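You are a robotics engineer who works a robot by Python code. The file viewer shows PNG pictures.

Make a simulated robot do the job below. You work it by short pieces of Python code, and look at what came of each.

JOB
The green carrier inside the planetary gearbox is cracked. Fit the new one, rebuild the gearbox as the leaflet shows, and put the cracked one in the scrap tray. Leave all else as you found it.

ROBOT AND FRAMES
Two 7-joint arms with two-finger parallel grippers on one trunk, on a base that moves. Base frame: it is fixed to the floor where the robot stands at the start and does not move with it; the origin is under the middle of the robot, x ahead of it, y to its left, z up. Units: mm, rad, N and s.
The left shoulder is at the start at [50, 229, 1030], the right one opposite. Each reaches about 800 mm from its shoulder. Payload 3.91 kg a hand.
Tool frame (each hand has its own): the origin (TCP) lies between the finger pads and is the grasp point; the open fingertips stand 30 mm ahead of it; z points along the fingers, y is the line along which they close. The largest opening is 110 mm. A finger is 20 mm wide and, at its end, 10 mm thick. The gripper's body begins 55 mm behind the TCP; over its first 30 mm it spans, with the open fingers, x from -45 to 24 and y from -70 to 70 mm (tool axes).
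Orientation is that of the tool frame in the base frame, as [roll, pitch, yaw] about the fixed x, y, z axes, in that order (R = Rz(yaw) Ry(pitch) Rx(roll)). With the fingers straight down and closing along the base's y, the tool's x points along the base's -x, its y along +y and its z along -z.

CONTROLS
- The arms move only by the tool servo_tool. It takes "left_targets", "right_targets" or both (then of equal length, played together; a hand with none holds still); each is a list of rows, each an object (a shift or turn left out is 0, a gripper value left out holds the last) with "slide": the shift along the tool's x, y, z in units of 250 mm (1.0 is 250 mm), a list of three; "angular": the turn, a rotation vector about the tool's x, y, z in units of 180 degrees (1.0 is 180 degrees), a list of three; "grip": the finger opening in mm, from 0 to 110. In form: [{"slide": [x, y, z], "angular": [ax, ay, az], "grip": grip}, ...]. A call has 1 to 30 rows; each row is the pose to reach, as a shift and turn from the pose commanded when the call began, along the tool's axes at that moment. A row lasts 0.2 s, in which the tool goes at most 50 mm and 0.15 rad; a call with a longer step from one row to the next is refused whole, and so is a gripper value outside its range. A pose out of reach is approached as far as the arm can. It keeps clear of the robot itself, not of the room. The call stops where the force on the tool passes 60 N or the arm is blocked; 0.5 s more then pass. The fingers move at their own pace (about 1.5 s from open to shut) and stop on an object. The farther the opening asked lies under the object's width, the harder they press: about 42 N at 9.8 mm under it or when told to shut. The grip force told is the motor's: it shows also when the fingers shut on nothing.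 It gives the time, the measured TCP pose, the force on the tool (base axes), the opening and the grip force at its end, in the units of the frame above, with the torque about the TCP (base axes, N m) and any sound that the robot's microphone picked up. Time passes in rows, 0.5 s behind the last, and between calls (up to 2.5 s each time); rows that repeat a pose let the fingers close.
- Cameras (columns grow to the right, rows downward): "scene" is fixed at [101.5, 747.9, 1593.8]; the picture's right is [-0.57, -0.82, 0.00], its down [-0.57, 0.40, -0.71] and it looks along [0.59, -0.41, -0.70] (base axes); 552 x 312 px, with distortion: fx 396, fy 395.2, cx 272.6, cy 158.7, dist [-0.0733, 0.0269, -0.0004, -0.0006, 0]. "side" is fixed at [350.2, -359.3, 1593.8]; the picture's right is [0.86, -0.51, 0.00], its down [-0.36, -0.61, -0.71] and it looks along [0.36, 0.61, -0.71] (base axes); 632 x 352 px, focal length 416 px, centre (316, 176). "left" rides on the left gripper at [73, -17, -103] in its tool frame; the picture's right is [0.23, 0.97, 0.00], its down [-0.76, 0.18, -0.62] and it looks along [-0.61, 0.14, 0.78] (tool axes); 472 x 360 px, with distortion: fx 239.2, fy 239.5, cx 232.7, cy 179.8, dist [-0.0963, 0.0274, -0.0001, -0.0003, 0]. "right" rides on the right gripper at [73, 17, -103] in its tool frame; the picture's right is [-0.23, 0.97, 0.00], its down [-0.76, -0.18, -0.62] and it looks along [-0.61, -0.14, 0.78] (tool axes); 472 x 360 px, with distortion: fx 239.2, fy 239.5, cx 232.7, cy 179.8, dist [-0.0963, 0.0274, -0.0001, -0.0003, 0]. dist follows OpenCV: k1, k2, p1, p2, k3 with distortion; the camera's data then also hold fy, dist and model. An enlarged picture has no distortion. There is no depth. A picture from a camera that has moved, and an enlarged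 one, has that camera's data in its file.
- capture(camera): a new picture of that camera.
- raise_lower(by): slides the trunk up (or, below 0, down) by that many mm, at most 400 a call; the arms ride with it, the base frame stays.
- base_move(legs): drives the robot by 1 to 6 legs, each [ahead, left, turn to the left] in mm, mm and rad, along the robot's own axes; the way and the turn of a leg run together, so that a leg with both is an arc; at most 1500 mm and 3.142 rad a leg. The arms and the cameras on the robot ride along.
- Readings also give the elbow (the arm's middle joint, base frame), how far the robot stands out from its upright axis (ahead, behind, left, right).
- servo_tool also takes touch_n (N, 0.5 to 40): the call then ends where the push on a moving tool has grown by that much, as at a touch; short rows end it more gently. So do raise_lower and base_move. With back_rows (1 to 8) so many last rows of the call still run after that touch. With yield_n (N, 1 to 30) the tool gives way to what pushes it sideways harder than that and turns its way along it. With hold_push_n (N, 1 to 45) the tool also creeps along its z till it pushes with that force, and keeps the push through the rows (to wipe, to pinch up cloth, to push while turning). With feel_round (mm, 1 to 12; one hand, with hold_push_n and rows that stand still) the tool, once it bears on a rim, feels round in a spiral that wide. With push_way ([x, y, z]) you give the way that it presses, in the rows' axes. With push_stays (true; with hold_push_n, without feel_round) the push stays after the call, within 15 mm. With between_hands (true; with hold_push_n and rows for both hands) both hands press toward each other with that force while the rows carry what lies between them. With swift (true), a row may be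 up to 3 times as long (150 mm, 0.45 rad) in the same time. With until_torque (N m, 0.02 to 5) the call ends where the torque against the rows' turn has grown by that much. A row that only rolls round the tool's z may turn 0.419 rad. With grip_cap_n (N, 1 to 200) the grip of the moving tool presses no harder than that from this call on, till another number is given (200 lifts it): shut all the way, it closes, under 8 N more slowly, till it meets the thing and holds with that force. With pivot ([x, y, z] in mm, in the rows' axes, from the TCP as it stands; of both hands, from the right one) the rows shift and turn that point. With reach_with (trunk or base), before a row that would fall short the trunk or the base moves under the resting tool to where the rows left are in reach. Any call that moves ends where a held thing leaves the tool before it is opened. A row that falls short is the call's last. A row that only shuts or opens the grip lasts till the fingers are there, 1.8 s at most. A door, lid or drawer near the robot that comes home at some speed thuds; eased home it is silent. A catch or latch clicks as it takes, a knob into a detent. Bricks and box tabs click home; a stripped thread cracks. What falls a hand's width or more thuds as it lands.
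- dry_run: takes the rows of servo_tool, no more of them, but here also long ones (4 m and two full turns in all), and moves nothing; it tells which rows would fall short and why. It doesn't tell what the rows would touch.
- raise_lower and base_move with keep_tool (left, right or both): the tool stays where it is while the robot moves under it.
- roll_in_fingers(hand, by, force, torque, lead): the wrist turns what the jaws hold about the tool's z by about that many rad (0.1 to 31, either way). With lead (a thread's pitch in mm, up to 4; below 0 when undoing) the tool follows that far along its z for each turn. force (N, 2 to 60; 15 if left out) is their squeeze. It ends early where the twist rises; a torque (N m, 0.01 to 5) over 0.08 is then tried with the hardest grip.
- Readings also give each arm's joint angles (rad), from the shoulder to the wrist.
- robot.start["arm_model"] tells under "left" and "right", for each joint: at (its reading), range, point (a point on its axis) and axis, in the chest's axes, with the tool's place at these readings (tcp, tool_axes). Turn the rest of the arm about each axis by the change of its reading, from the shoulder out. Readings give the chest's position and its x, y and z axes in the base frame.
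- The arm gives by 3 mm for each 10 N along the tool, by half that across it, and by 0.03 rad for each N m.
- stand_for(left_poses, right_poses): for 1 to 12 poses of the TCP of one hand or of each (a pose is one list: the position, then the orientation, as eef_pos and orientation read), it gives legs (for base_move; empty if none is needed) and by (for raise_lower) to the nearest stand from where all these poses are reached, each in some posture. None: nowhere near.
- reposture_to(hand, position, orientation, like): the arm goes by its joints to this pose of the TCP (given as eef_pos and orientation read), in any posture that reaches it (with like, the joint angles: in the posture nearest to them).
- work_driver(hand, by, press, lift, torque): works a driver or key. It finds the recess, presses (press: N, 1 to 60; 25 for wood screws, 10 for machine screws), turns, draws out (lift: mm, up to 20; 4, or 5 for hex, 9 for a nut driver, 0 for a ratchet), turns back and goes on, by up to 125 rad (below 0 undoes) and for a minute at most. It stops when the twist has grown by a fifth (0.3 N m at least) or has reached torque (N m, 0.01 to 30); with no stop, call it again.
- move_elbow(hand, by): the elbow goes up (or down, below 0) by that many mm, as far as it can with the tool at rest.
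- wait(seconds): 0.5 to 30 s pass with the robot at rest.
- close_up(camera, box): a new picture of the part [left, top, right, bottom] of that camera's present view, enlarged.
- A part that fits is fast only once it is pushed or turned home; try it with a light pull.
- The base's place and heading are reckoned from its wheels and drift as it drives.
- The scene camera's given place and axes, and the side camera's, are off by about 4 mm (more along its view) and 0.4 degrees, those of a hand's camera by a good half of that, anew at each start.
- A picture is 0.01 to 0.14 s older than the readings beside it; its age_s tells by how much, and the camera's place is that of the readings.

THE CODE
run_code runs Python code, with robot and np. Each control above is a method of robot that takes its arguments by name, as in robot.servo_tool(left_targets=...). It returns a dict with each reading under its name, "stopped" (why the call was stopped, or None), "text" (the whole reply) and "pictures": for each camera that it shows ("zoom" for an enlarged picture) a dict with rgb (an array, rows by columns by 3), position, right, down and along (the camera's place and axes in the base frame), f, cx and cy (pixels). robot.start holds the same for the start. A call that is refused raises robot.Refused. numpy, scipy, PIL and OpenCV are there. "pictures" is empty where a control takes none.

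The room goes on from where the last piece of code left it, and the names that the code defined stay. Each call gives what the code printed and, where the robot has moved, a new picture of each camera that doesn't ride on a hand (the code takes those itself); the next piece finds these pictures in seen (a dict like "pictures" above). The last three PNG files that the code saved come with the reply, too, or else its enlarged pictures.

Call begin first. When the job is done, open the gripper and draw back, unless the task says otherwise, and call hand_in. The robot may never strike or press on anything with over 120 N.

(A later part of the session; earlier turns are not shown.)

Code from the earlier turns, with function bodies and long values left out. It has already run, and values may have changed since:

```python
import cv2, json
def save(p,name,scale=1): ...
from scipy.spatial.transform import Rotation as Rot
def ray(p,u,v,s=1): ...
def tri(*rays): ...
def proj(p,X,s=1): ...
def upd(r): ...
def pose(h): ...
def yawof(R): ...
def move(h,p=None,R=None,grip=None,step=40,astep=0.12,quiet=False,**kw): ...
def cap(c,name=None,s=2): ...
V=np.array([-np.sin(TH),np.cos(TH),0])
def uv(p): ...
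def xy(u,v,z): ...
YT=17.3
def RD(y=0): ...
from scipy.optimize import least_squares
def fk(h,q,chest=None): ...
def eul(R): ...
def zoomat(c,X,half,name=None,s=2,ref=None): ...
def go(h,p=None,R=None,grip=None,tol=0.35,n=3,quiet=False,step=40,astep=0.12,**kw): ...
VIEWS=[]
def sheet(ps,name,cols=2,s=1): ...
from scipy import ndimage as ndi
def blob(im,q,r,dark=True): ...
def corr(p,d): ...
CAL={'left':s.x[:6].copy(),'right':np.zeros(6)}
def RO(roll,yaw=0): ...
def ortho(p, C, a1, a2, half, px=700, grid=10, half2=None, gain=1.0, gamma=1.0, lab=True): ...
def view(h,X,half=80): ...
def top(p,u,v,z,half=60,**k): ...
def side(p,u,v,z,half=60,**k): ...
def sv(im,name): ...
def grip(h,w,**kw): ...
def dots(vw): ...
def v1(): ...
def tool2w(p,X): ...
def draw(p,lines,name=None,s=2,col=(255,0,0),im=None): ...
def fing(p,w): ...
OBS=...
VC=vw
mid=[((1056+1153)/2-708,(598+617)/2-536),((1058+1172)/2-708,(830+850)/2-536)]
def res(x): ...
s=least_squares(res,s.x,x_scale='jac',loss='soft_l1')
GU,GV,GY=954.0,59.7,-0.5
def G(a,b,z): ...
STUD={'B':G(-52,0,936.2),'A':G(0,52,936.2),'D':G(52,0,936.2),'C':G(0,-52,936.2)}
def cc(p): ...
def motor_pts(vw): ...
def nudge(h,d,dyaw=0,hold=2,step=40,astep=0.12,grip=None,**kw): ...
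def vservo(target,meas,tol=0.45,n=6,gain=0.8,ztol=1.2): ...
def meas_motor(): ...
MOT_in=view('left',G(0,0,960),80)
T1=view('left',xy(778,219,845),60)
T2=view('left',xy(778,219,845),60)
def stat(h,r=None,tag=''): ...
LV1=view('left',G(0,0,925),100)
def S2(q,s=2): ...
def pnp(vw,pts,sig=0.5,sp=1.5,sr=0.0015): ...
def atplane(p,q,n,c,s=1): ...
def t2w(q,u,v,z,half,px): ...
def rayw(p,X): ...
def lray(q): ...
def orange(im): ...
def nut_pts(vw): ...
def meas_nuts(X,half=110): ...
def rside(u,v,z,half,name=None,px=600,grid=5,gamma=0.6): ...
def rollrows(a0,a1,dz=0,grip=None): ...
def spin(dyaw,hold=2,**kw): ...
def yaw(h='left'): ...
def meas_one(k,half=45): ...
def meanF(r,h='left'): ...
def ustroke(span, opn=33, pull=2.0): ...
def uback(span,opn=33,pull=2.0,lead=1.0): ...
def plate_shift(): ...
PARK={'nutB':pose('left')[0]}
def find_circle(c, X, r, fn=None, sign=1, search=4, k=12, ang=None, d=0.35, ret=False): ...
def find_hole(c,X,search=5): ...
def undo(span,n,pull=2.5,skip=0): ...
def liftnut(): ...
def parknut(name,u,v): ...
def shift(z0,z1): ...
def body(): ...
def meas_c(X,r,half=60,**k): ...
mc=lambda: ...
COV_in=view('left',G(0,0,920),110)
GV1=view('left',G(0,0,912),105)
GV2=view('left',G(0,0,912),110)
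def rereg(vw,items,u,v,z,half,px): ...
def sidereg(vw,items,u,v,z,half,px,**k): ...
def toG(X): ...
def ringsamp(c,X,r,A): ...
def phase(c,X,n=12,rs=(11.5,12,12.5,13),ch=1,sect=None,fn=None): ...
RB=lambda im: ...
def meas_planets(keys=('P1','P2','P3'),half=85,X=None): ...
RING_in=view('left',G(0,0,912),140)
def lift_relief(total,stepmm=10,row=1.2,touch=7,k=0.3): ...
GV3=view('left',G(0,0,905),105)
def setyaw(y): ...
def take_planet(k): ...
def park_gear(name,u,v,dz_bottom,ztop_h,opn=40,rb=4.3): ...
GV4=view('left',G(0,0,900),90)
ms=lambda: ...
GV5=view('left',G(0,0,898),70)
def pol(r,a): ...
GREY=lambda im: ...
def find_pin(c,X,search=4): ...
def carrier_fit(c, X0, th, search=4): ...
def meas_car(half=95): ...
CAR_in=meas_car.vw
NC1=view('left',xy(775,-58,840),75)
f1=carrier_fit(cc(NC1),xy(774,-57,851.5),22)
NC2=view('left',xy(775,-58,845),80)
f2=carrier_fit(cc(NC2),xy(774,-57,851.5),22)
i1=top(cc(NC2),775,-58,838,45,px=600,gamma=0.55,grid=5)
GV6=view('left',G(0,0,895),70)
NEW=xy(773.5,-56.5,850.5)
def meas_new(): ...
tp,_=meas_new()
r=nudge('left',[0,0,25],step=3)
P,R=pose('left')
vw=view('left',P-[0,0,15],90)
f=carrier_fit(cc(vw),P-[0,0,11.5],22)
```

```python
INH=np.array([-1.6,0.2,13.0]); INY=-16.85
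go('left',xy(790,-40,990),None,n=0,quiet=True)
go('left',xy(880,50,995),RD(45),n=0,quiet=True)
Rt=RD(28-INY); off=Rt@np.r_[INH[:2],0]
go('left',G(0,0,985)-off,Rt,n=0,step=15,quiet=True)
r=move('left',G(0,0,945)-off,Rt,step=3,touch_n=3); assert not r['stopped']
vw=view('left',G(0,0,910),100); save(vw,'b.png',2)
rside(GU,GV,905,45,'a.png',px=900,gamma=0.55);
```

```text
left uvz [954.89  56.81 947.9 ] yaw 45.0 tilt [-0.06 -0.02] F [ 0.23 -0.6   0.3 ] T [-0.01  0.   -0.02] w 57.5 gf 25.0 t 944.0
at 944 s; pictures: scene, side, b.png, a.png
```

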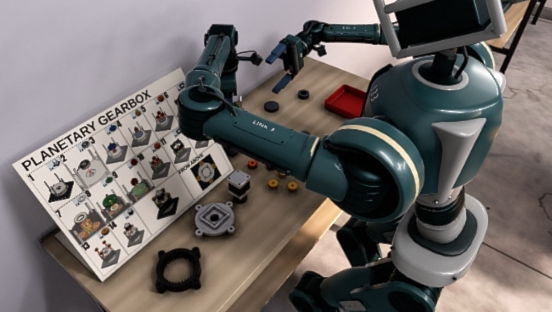

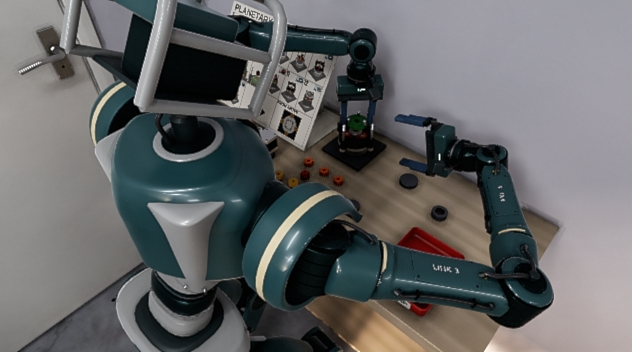

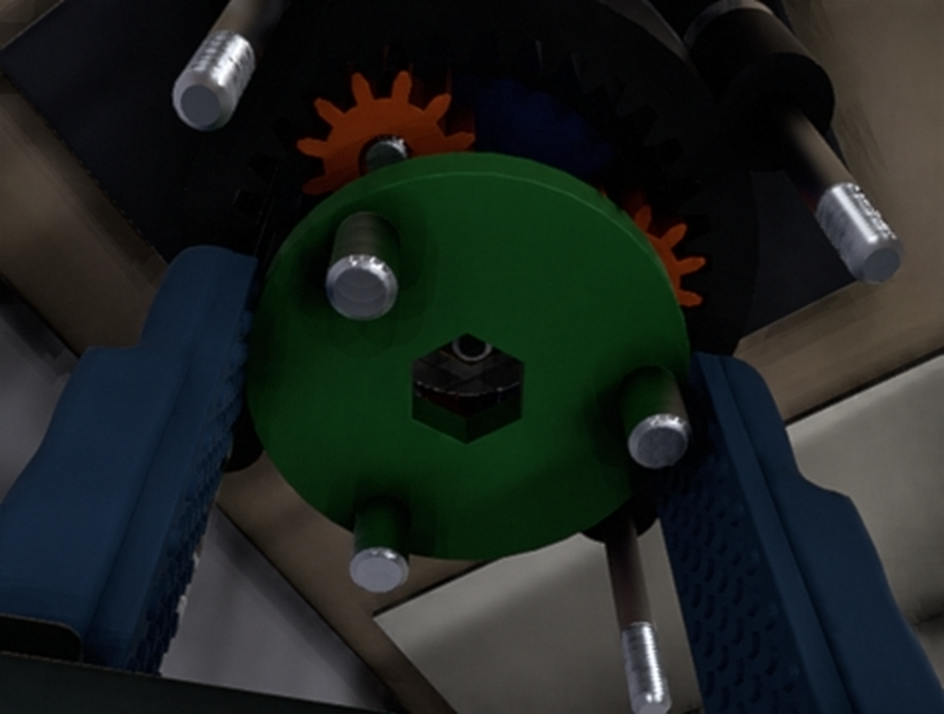

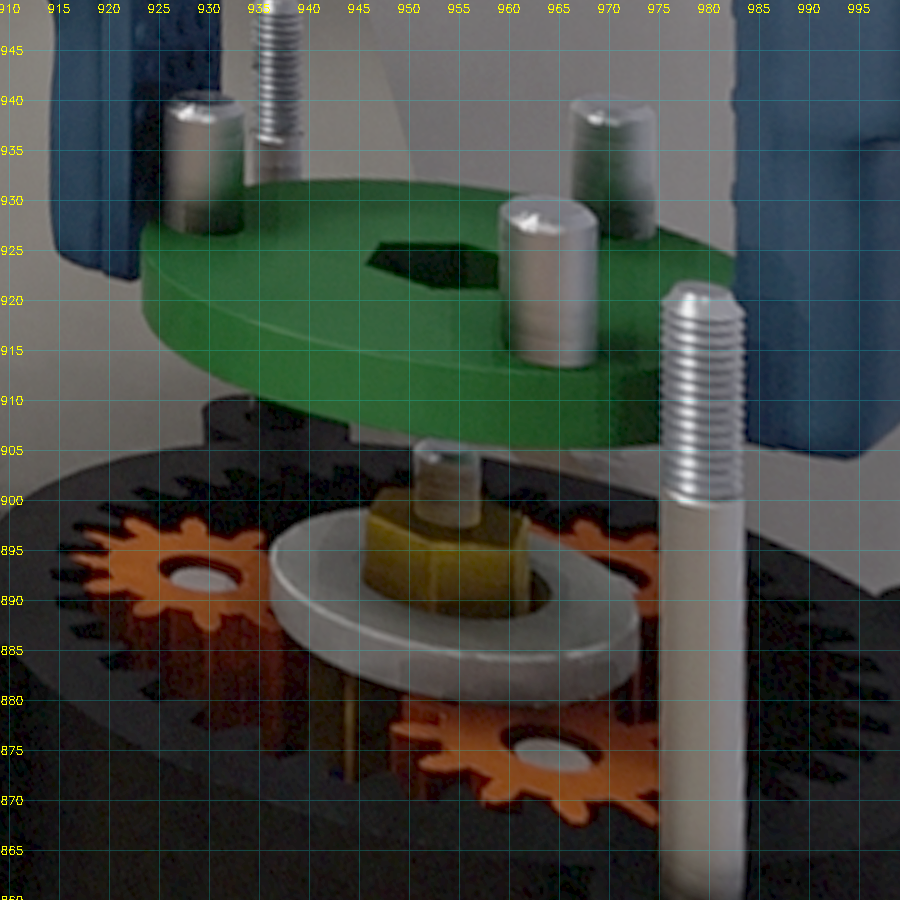

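```python
def stud_crops(vw,keys='BCAD',half=6,px=240):
    ims=[]
    for k in keys:
        q=uv(STUD[k]); im=top(corr(vw,CAL[vw['hand']]),q[0],q[1],937,half,px=px,grid=0,gamma=0.7).copy()
        cv2.circle(im,(px//2,px//2),int(2.1*px/2/half),(255,0,0),1); cv2.putText(im,k,(3,15),0,0.6,(255,255,0),1); ims.append(im)
    return ims
def find_stud(c,k,search=4):
    X=STUD[k]; q=uv(X); half=search+4.; px=int(2*half*10); kk=10
    im=top(c,q[0],q[1],937,half,px=px,grid=0).astype(np.float32); g=np.sqrt(im+4)
    g=cv2.GaussianBlur(g,(0,0),1.0)
    yy,xx=np.mgrid[-20:21,-20:21]; disc=((xx**2+yy**2)<=17**2).astype(np.float32); disc/=disc.sum()
    var=sum(cv2.filter2D(g[...,i]**2,-1,disc)-cv2.filter2D(g[...,i],-1,disc)**2 for i in range(3))/3
    A=np.radians(np.arange(0,360,8)); o=np.arange(-search*kk,search*kk+1,1.); cx,cy=np.meshgrid((px-1)/2+o,(px-1)/2+o)
    f=lambda rr,i: ndi.map_coordinates(g[...,i],[cy[...,None]-rr*kk*np.sin(A),cx[...,None]+rr*kk*np.cos(A)],order=1)
    df=np.sqrt(sum((f(2.45,i)-f(1.75,i))**2 for i in range(3))/3)
    sd=np.sqrt(np.maximum(ndi.map_coordinates(var,[cy,cx],order=1),0))
    S=np.tanh(df/0.7).mean(-1)-1.2*sd
    j,i=np.unravel_index(S.argmax(),S.shape)
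    return t2w((cx[j,i],cy[j,i]),q[0],q[1],937,half,px),float(S.max())
def show_studs(vw,keys='BCAD'):
    c=corr(vw,CAL[vw['hand']]); ims=stud_crops(vw,keys)
    for k,im in zip(keys,ims):
        Y,s_=find_stud(c,k); d=uv(Y-STUD[k]); print(k,d[:2],round(s_,2))
        cv2.circle(im,(int(120-d[1]*20),int(120-d[0]*20)),42,(0,255,0),1)
    return ims
CV0=vw; CR0=rside.vw
ims=show_studs(vw)+show_studs(GV2)+show_studs(GV1)
sheet(ims,'a.png',4)
```

```text
B [-0.4 -1.1] 0.74
C [ 0.2 -1.1] 0.86
A [-3.9  4. ] 0.25
D [-1.3 -0.8] 0.29
B [ 0.3 -1.3] 0.74
C [ 0.2 -0.8] 0.8
A [-0.4 -1.4] 0.75
D [-0.1 -0.8] 0.8
B [1.3 0. ] 0.65
C [ 2.  -0.3] 0.78
A [1.5 0.6] 0.72
D [2.4 0.4] 0.8
at 944 s; pictures: a.png
```

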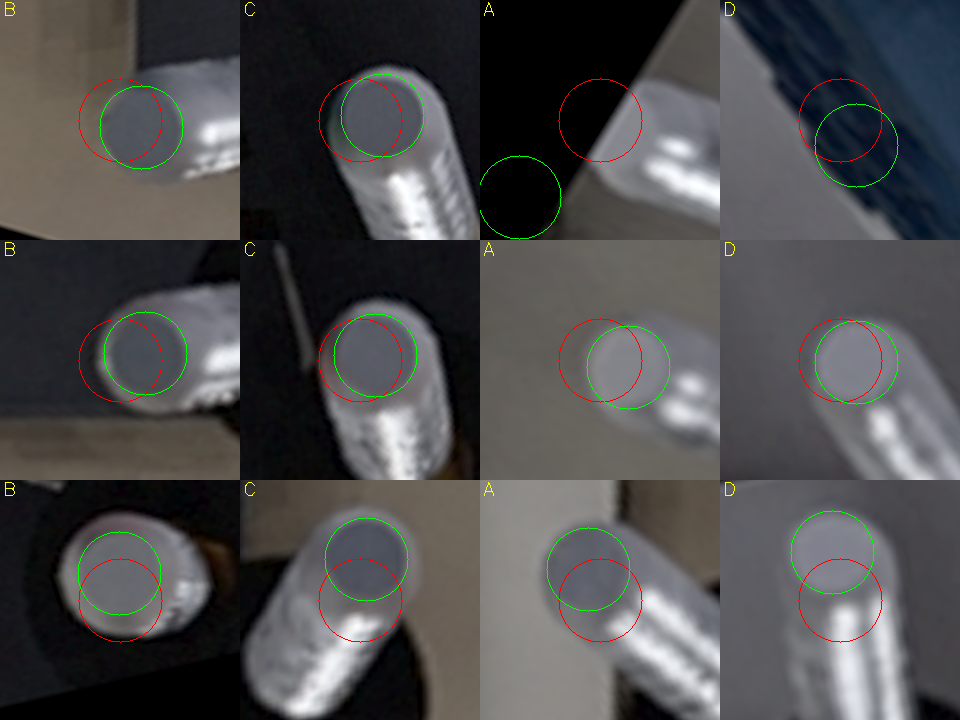

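```python
def reg_studs(vw,keys='BCAD',extra=[]):
    vw.pop('e',None); c=cc(vw); pts=list(extra); used=''
    H,W=vw['rgb'].shape[:2]
    for k in keys:
        q=proj(c,STUD[k])[0]
        if not(4<q[0]<W-4 and 4<q[1]<H-4): continue
        Y,s_=find_stud(c,k)
        if s_>0.55: pts.append((STUD[k],proj(c,Y)[0])); used+=k
    reg_studs.used=used
    if not pts: return None
    t,err=pnp(vw,pts,sig=0.5); reg_studs.err=err
    return t
t=reg_studs(CV0); print(uv(t[0]),reg_studs.used,reg_studs.err)
f=carrier_fit(cc(CV0),t[0]+t[1]@INH,28); print('left',toG(f[0]),f[1],f[2],toG(f[3]))
RV=view('right',G(0,0,920),62)
sv(side(cc(RV),GU,GV,915,60,px=1200,gamma=0.6,grid=0,half2=40),'a.png')
```

```text
[955.14  58.05 947.25] BC 0.6318104222574732
left [ -0.71  -2.48 934.24] 27.954550340676228 1.001695745465307 [ -0.78  -2.59 934.44]
at 944 s; pictures: a.png
```

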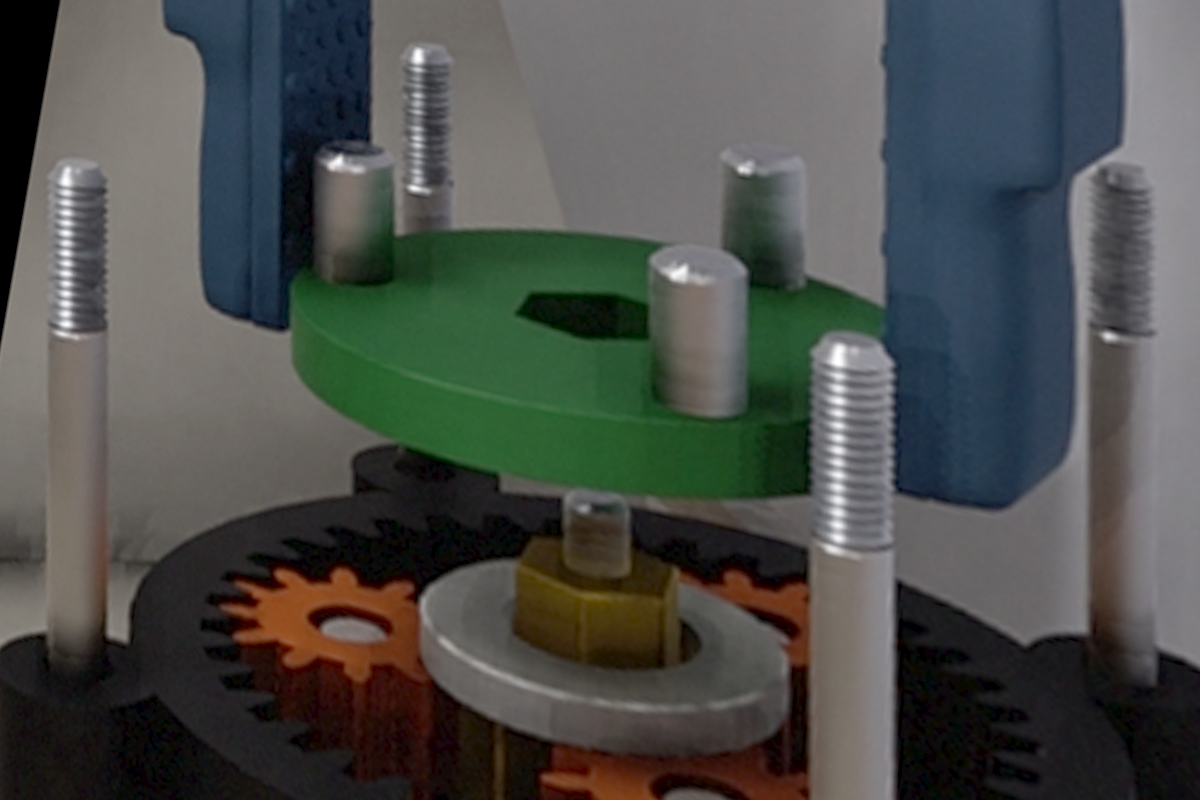

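```python
def s2w(q,u,v,z,half,px,half2=None):
    half2=half2 or half; kk=px/(2*half); return xy(u-half+(q[0]+.5)/kk,v,z+half2-(q[1]+.5)/kk)
c0=cc(RV); Q=lambda q: proj(c0,s2w(q,GU,GV,915,60,1200,40))[0]
print(pnp(RV,[(STUD['B'],Q((76,163))),(STUD['A'],Q((427,47))),(STUD['C'],Q((851,339))),(STUD['D'],Q((1121,168)))],sp=3,sr=0.003)[1],RV['e'])
cr=cc(RV); cl=cc(CV0); Xs=[]
for a,q in [(28,(763,155)),(148,(354,152)),(268,(698,261))]:
    Y,s_=find_pin(cl,f[0]+pol(24,a)); X,e=tri(rayw(cl,Y),ray(cr,*Q(q))); print(a,toG(X),e); Xs.append(X)
Xc=np.mean(Xs,0); print(toG(Xc),'in hand',t[1].T@(Xc-t[0]))
print('centre pin',toG(atplane(cr,Q((596,499)),V,GV)))
```

```text
0.2871997862269495 [ 0.19 -1.76  1.29 -0.   -0.   -0.  ]
28 [ 19.75   7.93 935.97] [0.18, 0.18]
148 [-21.45   9.04 935.84] [0.12, 0.12]
268 [ -1.85 -27.19 935.75] [0.17, 0.17]
[ -1.18  -3.41 935.86] in hand [ 2.89  0.41 11.39]
centre pin [ -0.18  -0.   903.74]
at 944 s; pictures: none, as the robot has not moved
```

```python
def inhand_car(vw,z=12.0):
    P,R=vw['pose']; c=corr(vw,CAL['left']); f=carrier_fit(c,P+R@[0,0,z],yawof(R)-YT+INY,search=5)
    return R.T@(f[0]-P),R.T@(f[3]-P),f[1]-(yawof(R)-YT),f[2],carrier_fit.sc
print(inhand_car(CV0)); print(inhand_car(meas_new.vw)); print(inhand_car(CAR_in))
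P,R=CV0['pose']; print(R.T@(np.array(CV0['position'])-P),CV0['e'],CV0['age_s'])
P,R=pose('left'); vw=view('left',P-[0,0,15],90); print(inhand_car(vw))
save(vw,'a.png',1.5)
```

```text
(array([ 2.61,  0.57, 12.  ]), array([ 2.14,  0.68, 12.74]), np.float64(-16.959320949789177), np.float64(0.9935068443787237), [1.24, 1.29, 1.3])
(array([ 1.49, -0.97, 12.  ]), array([ 0.8 , -0.8 , 13.07]), np.float64(-16.685140757093045), np.float64(0.9905948548039042), [1.29, 1.26, 1.3])
(array([-0.31,  0.79, 12.  ]), array([ 0.19,  0.67, 11.25]), np.float64(-19.182643933859048), np.float64(1.0067497947964437), [1.22, 1.29, 1.29])
[  75.23  -16.66 -102.53] [-1.02  0.78  0.67 -0.   -0.    0.  ] 0.046
(array([ 2.63,  0.57, 12.  ]), array([ 2.17,  0.68, 12.71]), np.float64(-16.776318622774042), np.float64(0.9937365900065446), [1.26, 1.3, 1.29])
at 944 s; pictures: a.png
```

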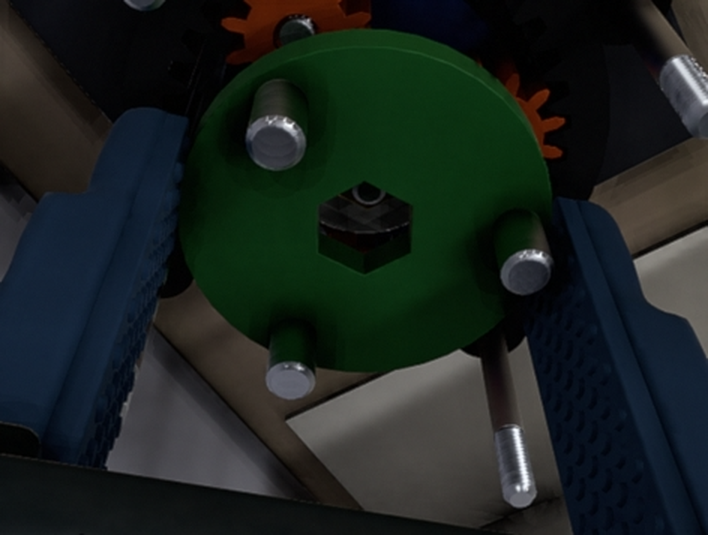

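```python
r=robot.capture(camera='left'); print(r.keys()); print(r['text'][:300])
print(uv(pose('left')[0]))
for i in range(3):
    r=upd(robot.wait(seconds=0.5)); p=cap('left'); P,R=pose('left'); print(uv(P),R.T@(p['position']-P),R.T@p['along'])
for v in VIEWS+[LV1,GV1,GV2,NC1,NC2]:
    P,R=v['pose']; print(R.T@(v['position']-P),np.round(R.T@v['along'],4),np.round(R.T@v['right'],4))
```

```text
dict_keys(['stopped', 'text', 'taken', 'pictures'])
taken
[954.89  56.81 947.9 ]
[954.96  56.68 948.3 ] [  75.23  -16.66 -102.43] [-0.61  0.14  0.78]
[954.93  56.59 948.4 ] [  75.23  -16.78 -102.41] [-0.61  0.14  0.78]
[954.93  56.59 948.3 ] [  75.23  -16.78 -102.51] [-0.61  0.14  0.78]
[  72.89  -15.44 -104.13] [-0.61  0.14  0.78] [0.23 0.97 0.  ]
[  74.01  -17.12 -104.55] [-0.61  0.14  0.78] [0.23 0.97 0.  ]
[  72.85  -17.98 -102.48] [-0.61  0.14  0.78] [0.23 0.97 0.  ]
[  72.46  -16.21 -101.95] [-0.61  0.14  0.78] [0.23 0.97 0.  ]
[  74.27  -17.42 -102.44] [-0.61  0.14  0.78] [0.23 0.97 0.  ]
[  73.72  -16.98 -103.49] [-0.61  0.14  0.78] [ 0.23  0.97 -0.  ]
[  73.02  -18.6  -102.52] [-0.6   0.14  0.78] [0.23 0.97 0.  ]
[  73.1   -17.95 -102.77] [-0.61  0.14  0.78] [0.23 0.97 0.  ]
[  72.8   -17.9  -102.92] [-0.61  0.14  0.78] [0.23 0.97 0.  ]
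[  72.21  -17.14 -104.08] [-0.61  0.14  0.78] [ 0.23  0.97 -0.  ]
[  73.99  -17.83 -102.  ] [-0.61  0.14  0.78] [0.23 0.97 0.  ]
[  73.25  -18.45 -104.7 ] [-0.61  0.14  0.78] [ 0.23  0.97 -0.  ]
[  73.34  -15.91 -104.24] [-0.61  0.14  0.78] [ 0.22  0.97 -0.  ]
at 946 s; pictures: scene, side
```

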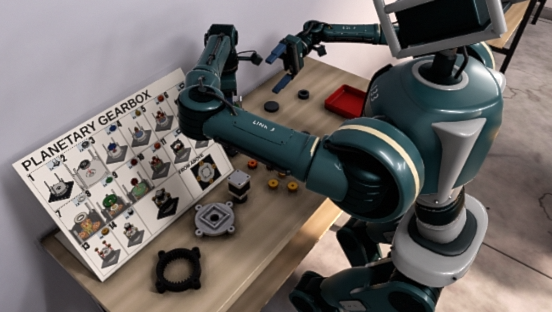

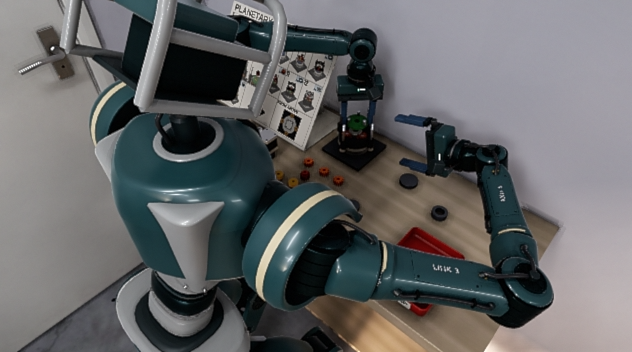

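```python
allL=VIEWS+[LV1,GV1,GV2,GV3,GV4,GV5,GV6,NC1,NC2,CV0,T1,T2,VC,MOT_in,COV_in,RING_in,CAR_in]
def nominal(vs):
    cts=np.array([v['pose'][1].T@(v['position']-v['pose'][0]) for v in vs])
    Ms=np.array([np.array([v['right'],v['down'],v['along']])@v['pose'][1] for v in vs])
    print(cts.mean(0),cts.std(0),Ms.std(0).max())
    return Rot.from_matrix(Ms).mean().as_matrix()
ML=nominal(allL); print(ML.round(4))
MR=ML*np.array([[-1,1,-1],[1,-1,1],[1,-1,1]]); 
print(np.abs(np.array([RV['right'],RV['down'],RV['along']])@RV['pose'][1]-MR).max())
CT={'left':np.array([73,-17,-103.]),'right':np.array([73,17,-103.])}; MC={'left':ML,'right':MR}
def tie(v):
    if v.get('tied'): return v
    h=v['hand']; P,R=v['pose']; Pf=(P+(np.array(v['position'])-R@CT[h]))/2
    v['pose']=(Pf,R); v['position']=Pf+R@CT[h]; M=MC[h]@R.T; v['right'],v['down'],v['along']=M; v['tied']=True; v.pop('e',None)
    return v
for v in allL+[meas_new.vw,RV]: tie(v)
def view(h,X,half=80):
    ref=cap(h); z=zoomat(h,X,half,None,ref=ref); z['pose']=pose(h); z['hand']=h
    return tie(z)
def res(x):
    d=x[:6];X=x[6:30].reshape(8,3);e=x[30:].reshape(-1,6);out=[]
    cs=[corr(v,d+e[k]) for k,v in enumerate(VIEWS)]
    for k,j,q in OBS: out+=list((proj(cs[k],X[j])[0]-q)/(0.3 if j<4 else 0.6))
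    out+=list(d[:3]/2.5)+list(d[3:]/0.005)+list((e[:,:3]/0.45).ravel())+list((e[:,3:]/0.0012).ravel())
    out+=list((X[:4,2]-969)/1.0)
    P,R=VC['pose']; c=corr(VC,d); o,dd=ray(c,*mid[0],1.5); o=R.T@(o-P); dd=R.T@dd; t=(10-o[0])/dd[0]; pt=o+t*dd
    out+=[pt[1]/0.1]; res.pt=pt
    return np.array(out)
s=least_squares(res,s.x,x_scale='jac',loss='soft_l1')
print(s.x[:3],np.degrees(s.x[3:6]),s.cost,res.pt)
XG2=s.x[6:30].reshape(8,3); print(uv(XG2[4:].mean(0)),uv(XG2[:4].mean(0)),[uv(a) for a in XG2[4:]])
e=s.x[30:].reshape(-1,6);print(np.c_[e[:,:3],np.degrees(e[:,3:])])
CAL['left']=s.x[:6].copy()
print(inhand_car(CV0)); print(inhand_car(tie(vw)));print(inhand_car(CAR_in))
```

```text
[  73.39  -17.14 -103.23] [0.69 0.81 0.84] 0.0014265603204115746
[[ 0.23  0.97  0.  ]
 [-0.76  0.18 -0.62]
 [-0.61  0.14  0.78]]
0.001190319583973299
[ 0.31 -1.11  1.71] [-0.03 -0.22  0.02] 16.962928616349412 [10.    0.01 29.61]
[954.26  59.14 936.33] [954.33  59.23 969.06] [array([902.18,  59.58, 936.33]), array([954.68, 111.27, 936.34]), array([1006.28,   58.71,  936.31]), array([953.89,   7.  , 936.36])]
[[-0.98 -0.04  0.3  -0.   -0.02 -0.01]
 [ 0.09  0.    0.09  0.    0.01 -0.  ]
 [ 0.12  0.07 -0.07  0.01  0.02 -0.01]
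 [-0.06 -0.41 -0.51  0.02 -0.04  0.06]
 [ 0.08  0.83 -0.1  -0.06  0.    0.03]
 [-0.19 -0.2   0.11  0.   -0.   -0.02]
 [ 0.24  0.15 -0.03 -0.    0.01 -0.02]
 [ 0.26  0.13  0.15 -0.    0.02 -0.02]]
(array([-0.08, -0.2 , 12.  ]), array([-0.06, -0.2 , 11.98]), np.float64(-16.898582319078393), np.float64(1.0001764747843631), [1.24, 1.29, 1.3])
(array([-0.07, -0.21, 12.  ]), array([-0.07, -0.21, 12.  ]), np.float64(-16.610317600378263), np.float64(1.0000036723687875), [1.26, 1.3, 1.29])
(array([-2.25,  0.13, 11.99]), array([-0.82, -0.22,  9.85]), np.float64(-19.058699065628364), np.float64(1.0192711489464283), [1.22, 1.29, 1.29])
at 946 s; pictures: none, as the robot has not moved
```

```python
GU,GV=954.26,59.15
STUD={'B':G(-52.05,0,937),'A':G(0,52.05,937),'D':G(52.05,0,937),'C':G(0,-52.05,937)}
INH=np.array([-0.07,-0.2,12.0])
def meas_studs(half=125,X=None,keys='BCAD',need=2):
    vw=view('left',G(0,0,925) if X is None else X,half); t=reg_studs(vw,keys); meas_studs.vw=vw
    assert t is not None and len(reg_studs.used)>=need, reg_studs.used
    return t
def meas_held(inh,**k):
    P,R=meas_studs(**k); return P+R@inh,R
def vservo(target,meas,tol=0.45,n=6,gain=0.8,ztol=1.2,show=True):
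    for it in range(n):
        tp,tR=meas(); d=np.array(target)-tp
        if show: print('  vs off',uv(-d))
        if np.linalg.norm(d[:2])<tol and abs(d[2])<ztol: vservo.ok=True; return tp,tR
        if abs(d[2])<ztol*0.6: d[2]=0
        if it<n-1: nudge('left',d*gain,step=3)
    vservo.ok=False
    return tp,tR
mh=lambda: meas_held(INH)
vservo(G(0,0,928),mh,n=3,tol=0.8,ztol=2)
vservo(G(0,0,918.8),mh,n=9,tol=0.35,ztol=0.9,gain=0.7); print(reg_studs.used,reg_studs.err,yaw())
sheet([rside(GU,GV,902,35),meas_studs.vw],'a.png')
```

```text
vs off [-0.62 -2.66  6.95]
  vs off [-0.1  -0.81  1.79]
  vs off [-0.84 -0.14  0.59]
  vs off [-0.84 -0.14  9.79]
  vs off [-0.03 -0.93  2.36]
  vs off [0.08 0.43 0.04]
  vs off [0.11 0.43 0.27]
  vs off [ 0.82 -0.39  1.4 ]
  vs off [-0.14  0.57  0.1 ]
  vs off [-0.09  0.49 -0.34]
  vs off [-0.14  0.47 -1.55]
  vs off [-0.12 -0.71  0.42]
BC 0.8113905242445583 45.01446888012893
at 953 s; pictures: scene, side, a.png
```

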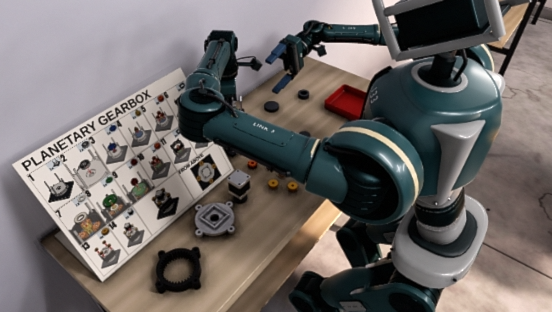

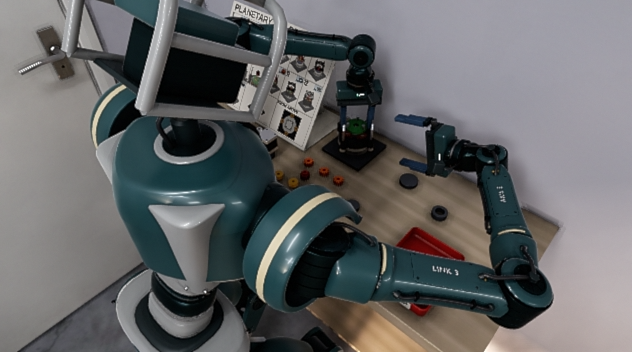

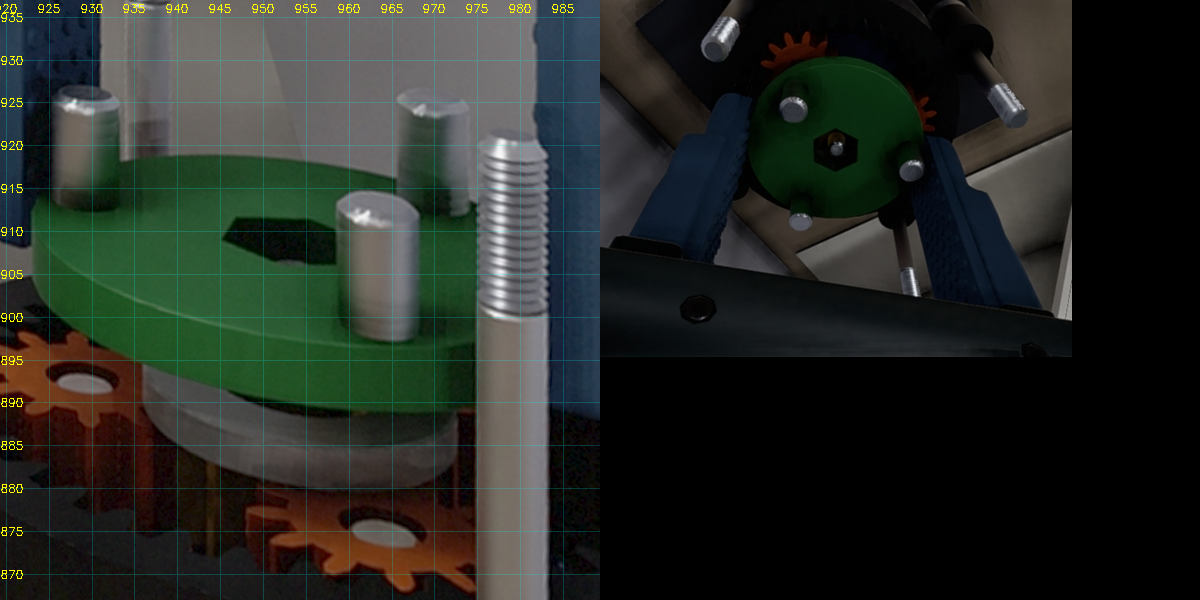

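```python
r=nudge('left',V*0.35+[0,0,-4.5],step=0.5,touch_n=3); stat('left',r)
print(toG(mh()[0]))
if not r['stopped']:
    r=nudge('left',[0,0,-6],step=0.5,touch_n=4); stat('left',r)
    print(toG(mh()[0]))
sheet([rside(GU,GV,902,35),view('left',G(0,0,900),50)],'a.png')
```

```text
left uvz [954.82  57.25 929.3 ] yaw 45.0 tilt [-0.06 -0.02] F [-0.37  0.33 -0.4 ] T [-0.01 -0.01  0.02] w 57.5 gf 24.2 t 956.0
[  0.59  -0.3  915.73]
 left uvz [955.74  60.53 922.4 ] yaw 45.0 tilt [-0.02 -0.06] F [ 0.48 -0.13 -0.15] T [ 0.04  0.02 -0.01] w 57.5 gf 24.8 t 959.0
[  0.78   0.38 909.79]
at 959 s; pictures: scene, side, a.png
```

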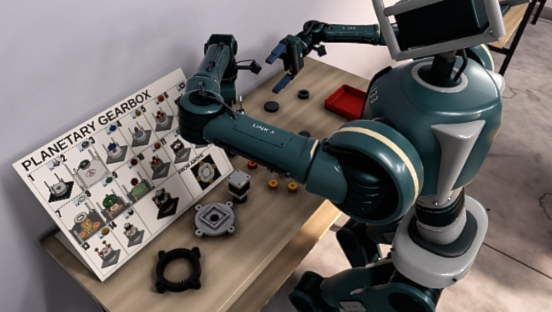

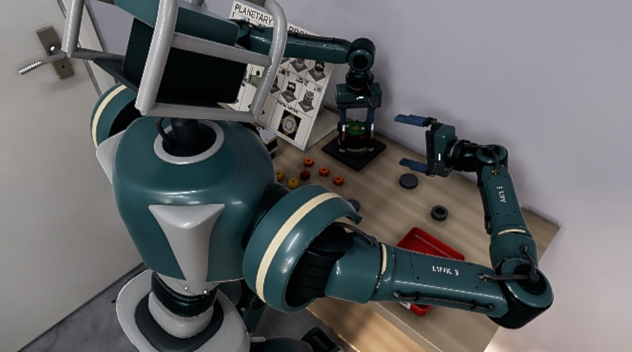

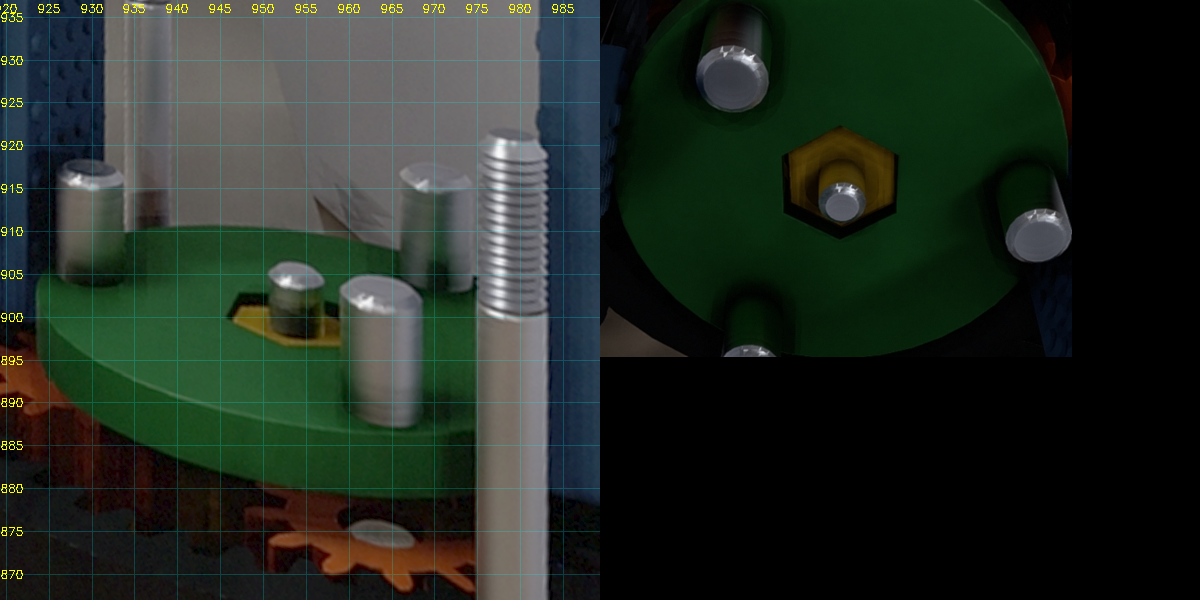

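```python
r=nudge('left',[0,0,-4],step=0.5,touch_n=6); stat('left',r)
print(toG(mh()[0]))
r=nudge('left',[0,0,0],dyaw=1.5); stat('left',r)
r=grip('left',70); stat('left',r)
nudge('left',[0,0,45],step=5)
setyaw(0); go('left',G(8,0,975),RD(0),n=0,grip=90,quiet=True)
def survey_car():
    vw=view('left',G(0,0,915),125); reg_studs(vw); print('studs',reg_studs.used,reg_studs.err)
    z=view('left',G(0,0,905),65); z['e']=vw['e']
    f=carrier_fit(cc(z),G(0,0,911.1),29); print('carrier',toG(f[0]),'th',f[1],toG(f[3]),carrier_fit.sc); return z,f
z,f=survey_car(); THC=f[1]
sheet([top(cc(z),GU,GV,897.6,35,px=600,gamma=0.55,grid=5),rside(GU,GV,897,45)],'a.png')
```

```text
left uvz [954.91  58.9  921.9 ] yaw 45.0 tilt [-0.06 -0.02] F [-1.11  0.14  0.6 ] T [-0.02 -0.03  0.  ] w 57.5 gf 24.6 t 961.2
   >> stopped in row 8 (left hand): touch
[  0.64  -0.25 909.18]
 left uvz [954.85  59.02 921.8 ] yaw 46.4 tilt [0.02 0.06] F [-0.06  0.08  2.35] T [0.   0.01 0.  ] w 57.5 gf 24.3 t 961.9
 left uvz [955.34  59.6  920.6 ] yaw 46.4 tilt [0.02 0.06] F [0.26 0.01 0.79] T [-0.01 -0.01  0.  ] w 69.7 gf 0.0 t 962.9
studs BD 0.5428469275029784
carrier [ -0.    -0.57 911.1 ] th 29.36392964829363 [  0.43  -0.45 910.02] [1.3, 1.3, 1.3]
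at 967 s; pictures: scene, side, a.png
```

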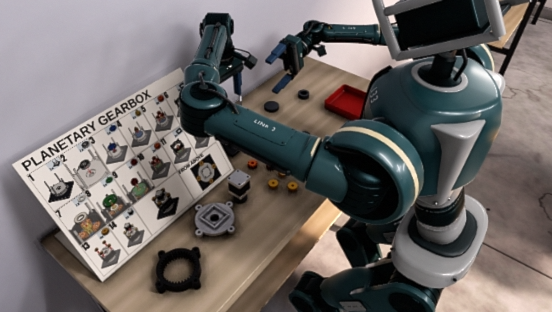

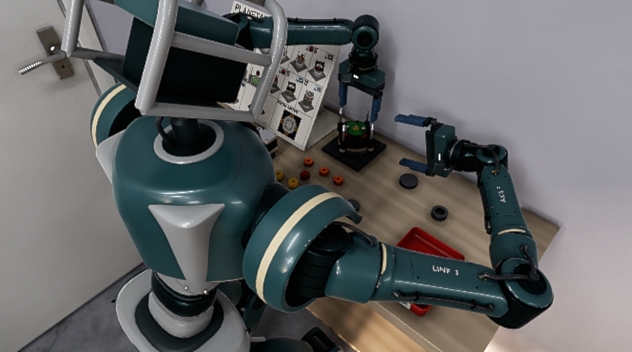

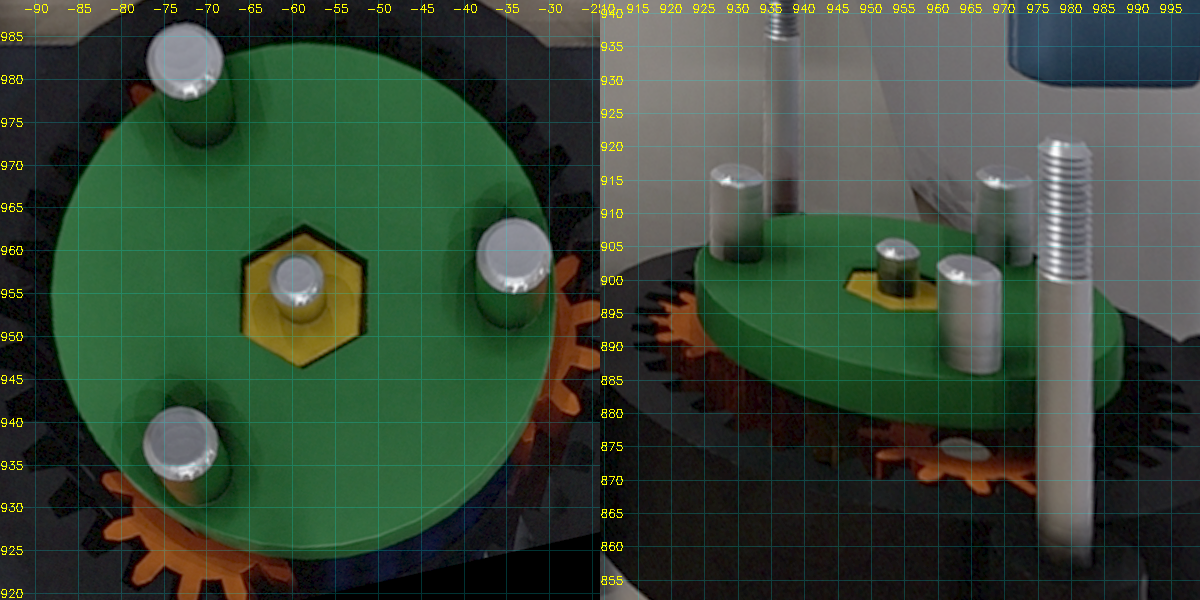

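```python
def transit(u,v,y=0,z=985,g=None):
    P=uv(pose('left')[0])
    if P[2]<z-8: go('left',xy(P[0],P[1],z),None,n=0,quiet=True,step=20)
    if P[0]>900 and u<880: go('left',xy(880,min(max(P[1],20),90),z),None,n=0,quiet=True)
    if P[0]<880 and u>900: go('left',xy(870,60,z),None,n=0,quiet=True)
    if u<880 or abs(v-GV)<30: setyaw(y)
    go('left',xy(u,v,z),RD(y),n=0,quiet=True,grip=g,step=30)
SUNF=lambda s_: s_[:,0]-1.8*s_[:,1]
def sun_phase(c,X): return phase(c,X,rs=(12.3,12.7,13.1),fn=SUNF)
def gear_outline(X,ph,n=12):
    L=[]
    for i in range(n):
        a=ph+i*360/n; L.append([X+pol(10,a),X+pol(14,a)])
    return L
X=PARK['sun'].copy(); X[2]=838
transit(*uv(X)[:2],g=24)
go('left',np.r_[X[:2],885],RD(0),n=0,step=20,quiet=True)
msun=lambda: meas_c(X,3.65,half=50,fn=RB,search=4)
vservo(np.r_[X[:2],873],msun,n=6,tol=0.5,gain=0.7,ztol=1.5); print(find_circle.s)
r=nudge('left',[0,0,-14],step=0.7,touch_n=2); stat('left',r)
r=nudge('left',[0,0,0.4]); print(uv(msun()[0]-X))
r=grip('left',0,grip_cap_n=22); stat('left',r)
r=nudge('left',[0,0,30],step=4); stat('left',r)
def inhand_circle(vw,z,rad,**k):
    P,R=vw['pose']; c=corr(vw,CAL['left']); Y=find_circle(c,P+R@[0,0,z],rad,**k); return R.T@(Y-P),Y
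P,R=pose('left'); vw=view('left',P-[0,0,28],50)
ih,Y=inhand_circle(vw,24.4,3.65,fn=RB); print(ih,find_circle.s)
ph=sun_phase(cc(vw),Y-[0,0,6]); print(ph,yaw())
im=draw(cc(vw),gear_outline(Y-[0,0,6],ph[0]),s=2,col=(0,255,0)); sv((255*(im/255.)**0.6).astype(np.uint8),'a.png')
```

```text
vs off [-1.06  0.73  9.75]
  vs off [-0.27 -0.1   2.83]
  vs off [ 0.06  0.01 -0.07]
0.8579567074775696
 left uvz [782.24  88.28 863.5 ] yaw -0.1 tilt [ 0.06 -0.03] F [ 1.49 -0.26 -0.7 ] T [ 0.01 -0.01  0.02] w 23.6 gf 0.0 t 978.1
   >> stopped in row 17 (left hand): touch
[-0.57  0.98 25.43]
 left uvz [782.75  87.91 864.6 ] yaw -0.1 tilt [ 0.17 -0.03] F [ 0.15 -0.19  0.35] T [-0.02  0.01  0.01] w 13.1 gf 20.4 t 980.4
 left uvz [783.81  86.95 893.3 ] yaw -0.1 tilt [ 0.17 -0.03] F [ 0.4  -0.17  0.11] T [0.   0.01 0.  ] w 13.1 gf 20.7 t 982.5
[ 0.66  0.14 24.4 ] 0.5859400033950806
(np.float64(29.380505757834463), np.float64(0.13802570955928578)) -0.13460537617996238
at 983 s; pictures: scene, side, a.png
```

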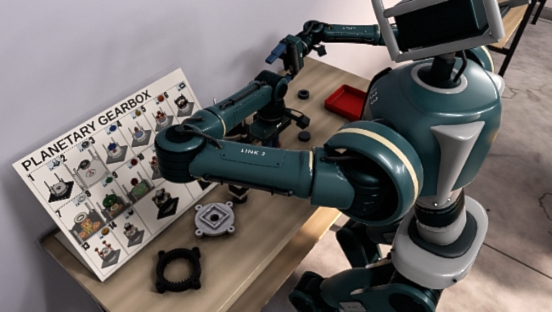

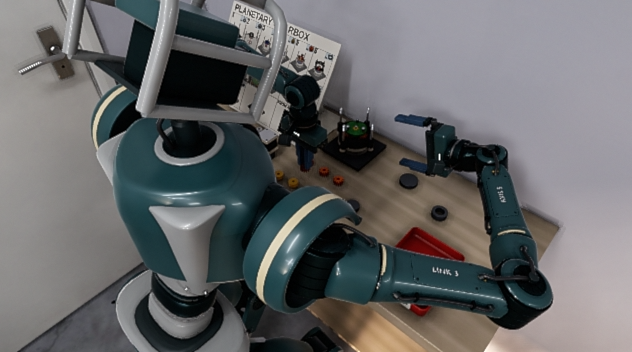

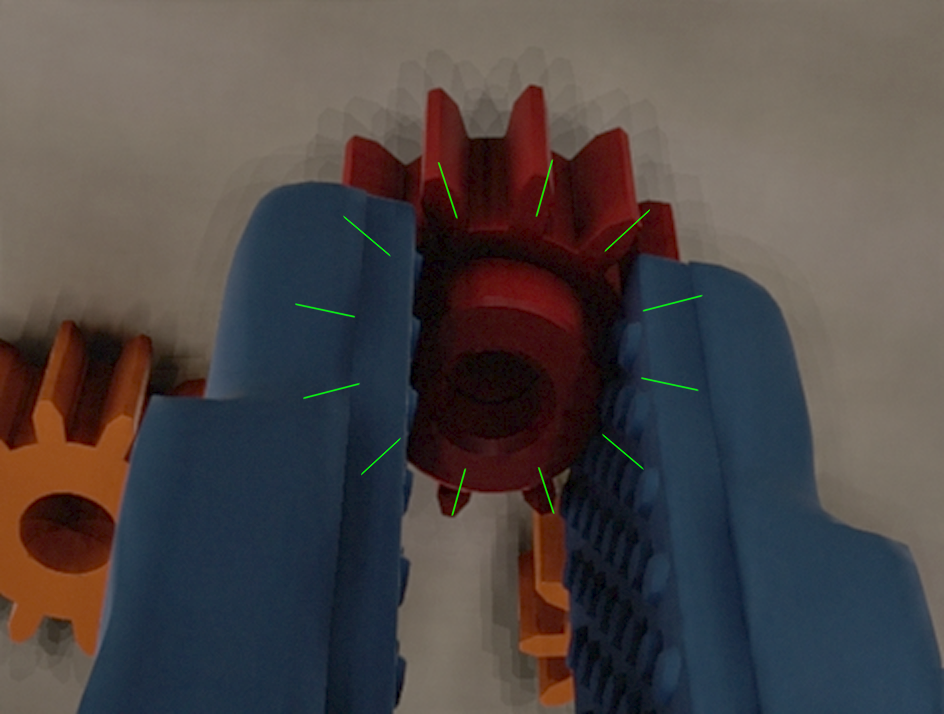

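```python
SV=vw; c=cc(SV); P,R=SV['pose']
pts=[(180,0,(541,177)),(210,0,(432,180)),(180,14,(536,86)),(210,14,(436,89)),(30,0,(543,514)),(0,0,(447,516)),(150,14,(620,128)),(240,14,(352,137))]
def f(x,free):
    Rp=Rot.from_rotvec([0,x[4]*free,0]).as_matrix(); out=[]
    for a,dz,q in pts:
        a=np.radians(a+x[3]); loc=np.array([-13.8*np.cos(a),13.8*np.sin(a),dz]); out+=list(proj(c,P+R@(x[:3]+Rp@loc),2)[0]-q)
    return np.array(out+[x[4]*1e-3])
for free in (0,1):
    s_=least_squares(f,[0,0,30.4,0,0],args=(free,)); print(s_.x[:4],np.degrees(s_.x[4]),np.round(s_.fun,1))
```

```text
[-1.64  0.14 33.42 -0.3 ] 0.0 [-0.6 -2.8 -0.6 -3.1  0.2  0.8 -1.2  0.4  1.1 -0.8 -0.6 -0.6  3.4  4.2 -1.5  2.3  0. ]
[-1.65  0.12 33.26 -0.22] 1.0044393229815303 [-1.1 -0.2 -1.3 -0.5  0.6 -0.2 -1.  -0.6  1.1 -1.3 -0.6 -1.2  4.1  3.1 -1.5  1.   0. ]
at 983 s; pictures: none, as the robot has not moved
```

```python
transit(GU,GV,y=-0.6)
r=move('left',G(0,0,960),RD(-0.6),step=3,touch_n=3); assert not r['stopped']
vservo(G(0,0,958),lambda:meas_studs(half=135),n=4,tol=0.6,gain=0.7); print(reg_studs.used,reg_studs.err)
TL=meas_studs.vw['true']; 
def rview(half=62,z=920):
    RV=view('right',G(0,0,z),half); return RV
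RV=rview(); RV0=dict(RV)
sv(side(cc(RV),GU,GV,915,60,px=1200,gamma=0.6,grid=0,half2=40),'a.png'); save(meas_studs.vw,'b.png',1.5)
```

```text
left uvz [952.68  58.13 960.2 ] yaw -0.6 tilt [-0.11  0.09] F [ 0.56  0.45 -1.2 ] T [-0.   -0.01 -0.01] w 13.1 gf 20.5 t 989.5
  vs off [-2.61 -1.9   2.12]
  vs off [-0.36 -1.46  0.78]
  vs off [0.59 0.67 0.91]
  vs off [-0.35  0.    0.86]
BCA 0.8602960818506347
at 992 s; pictures: scene, side, a.png, b.png
```

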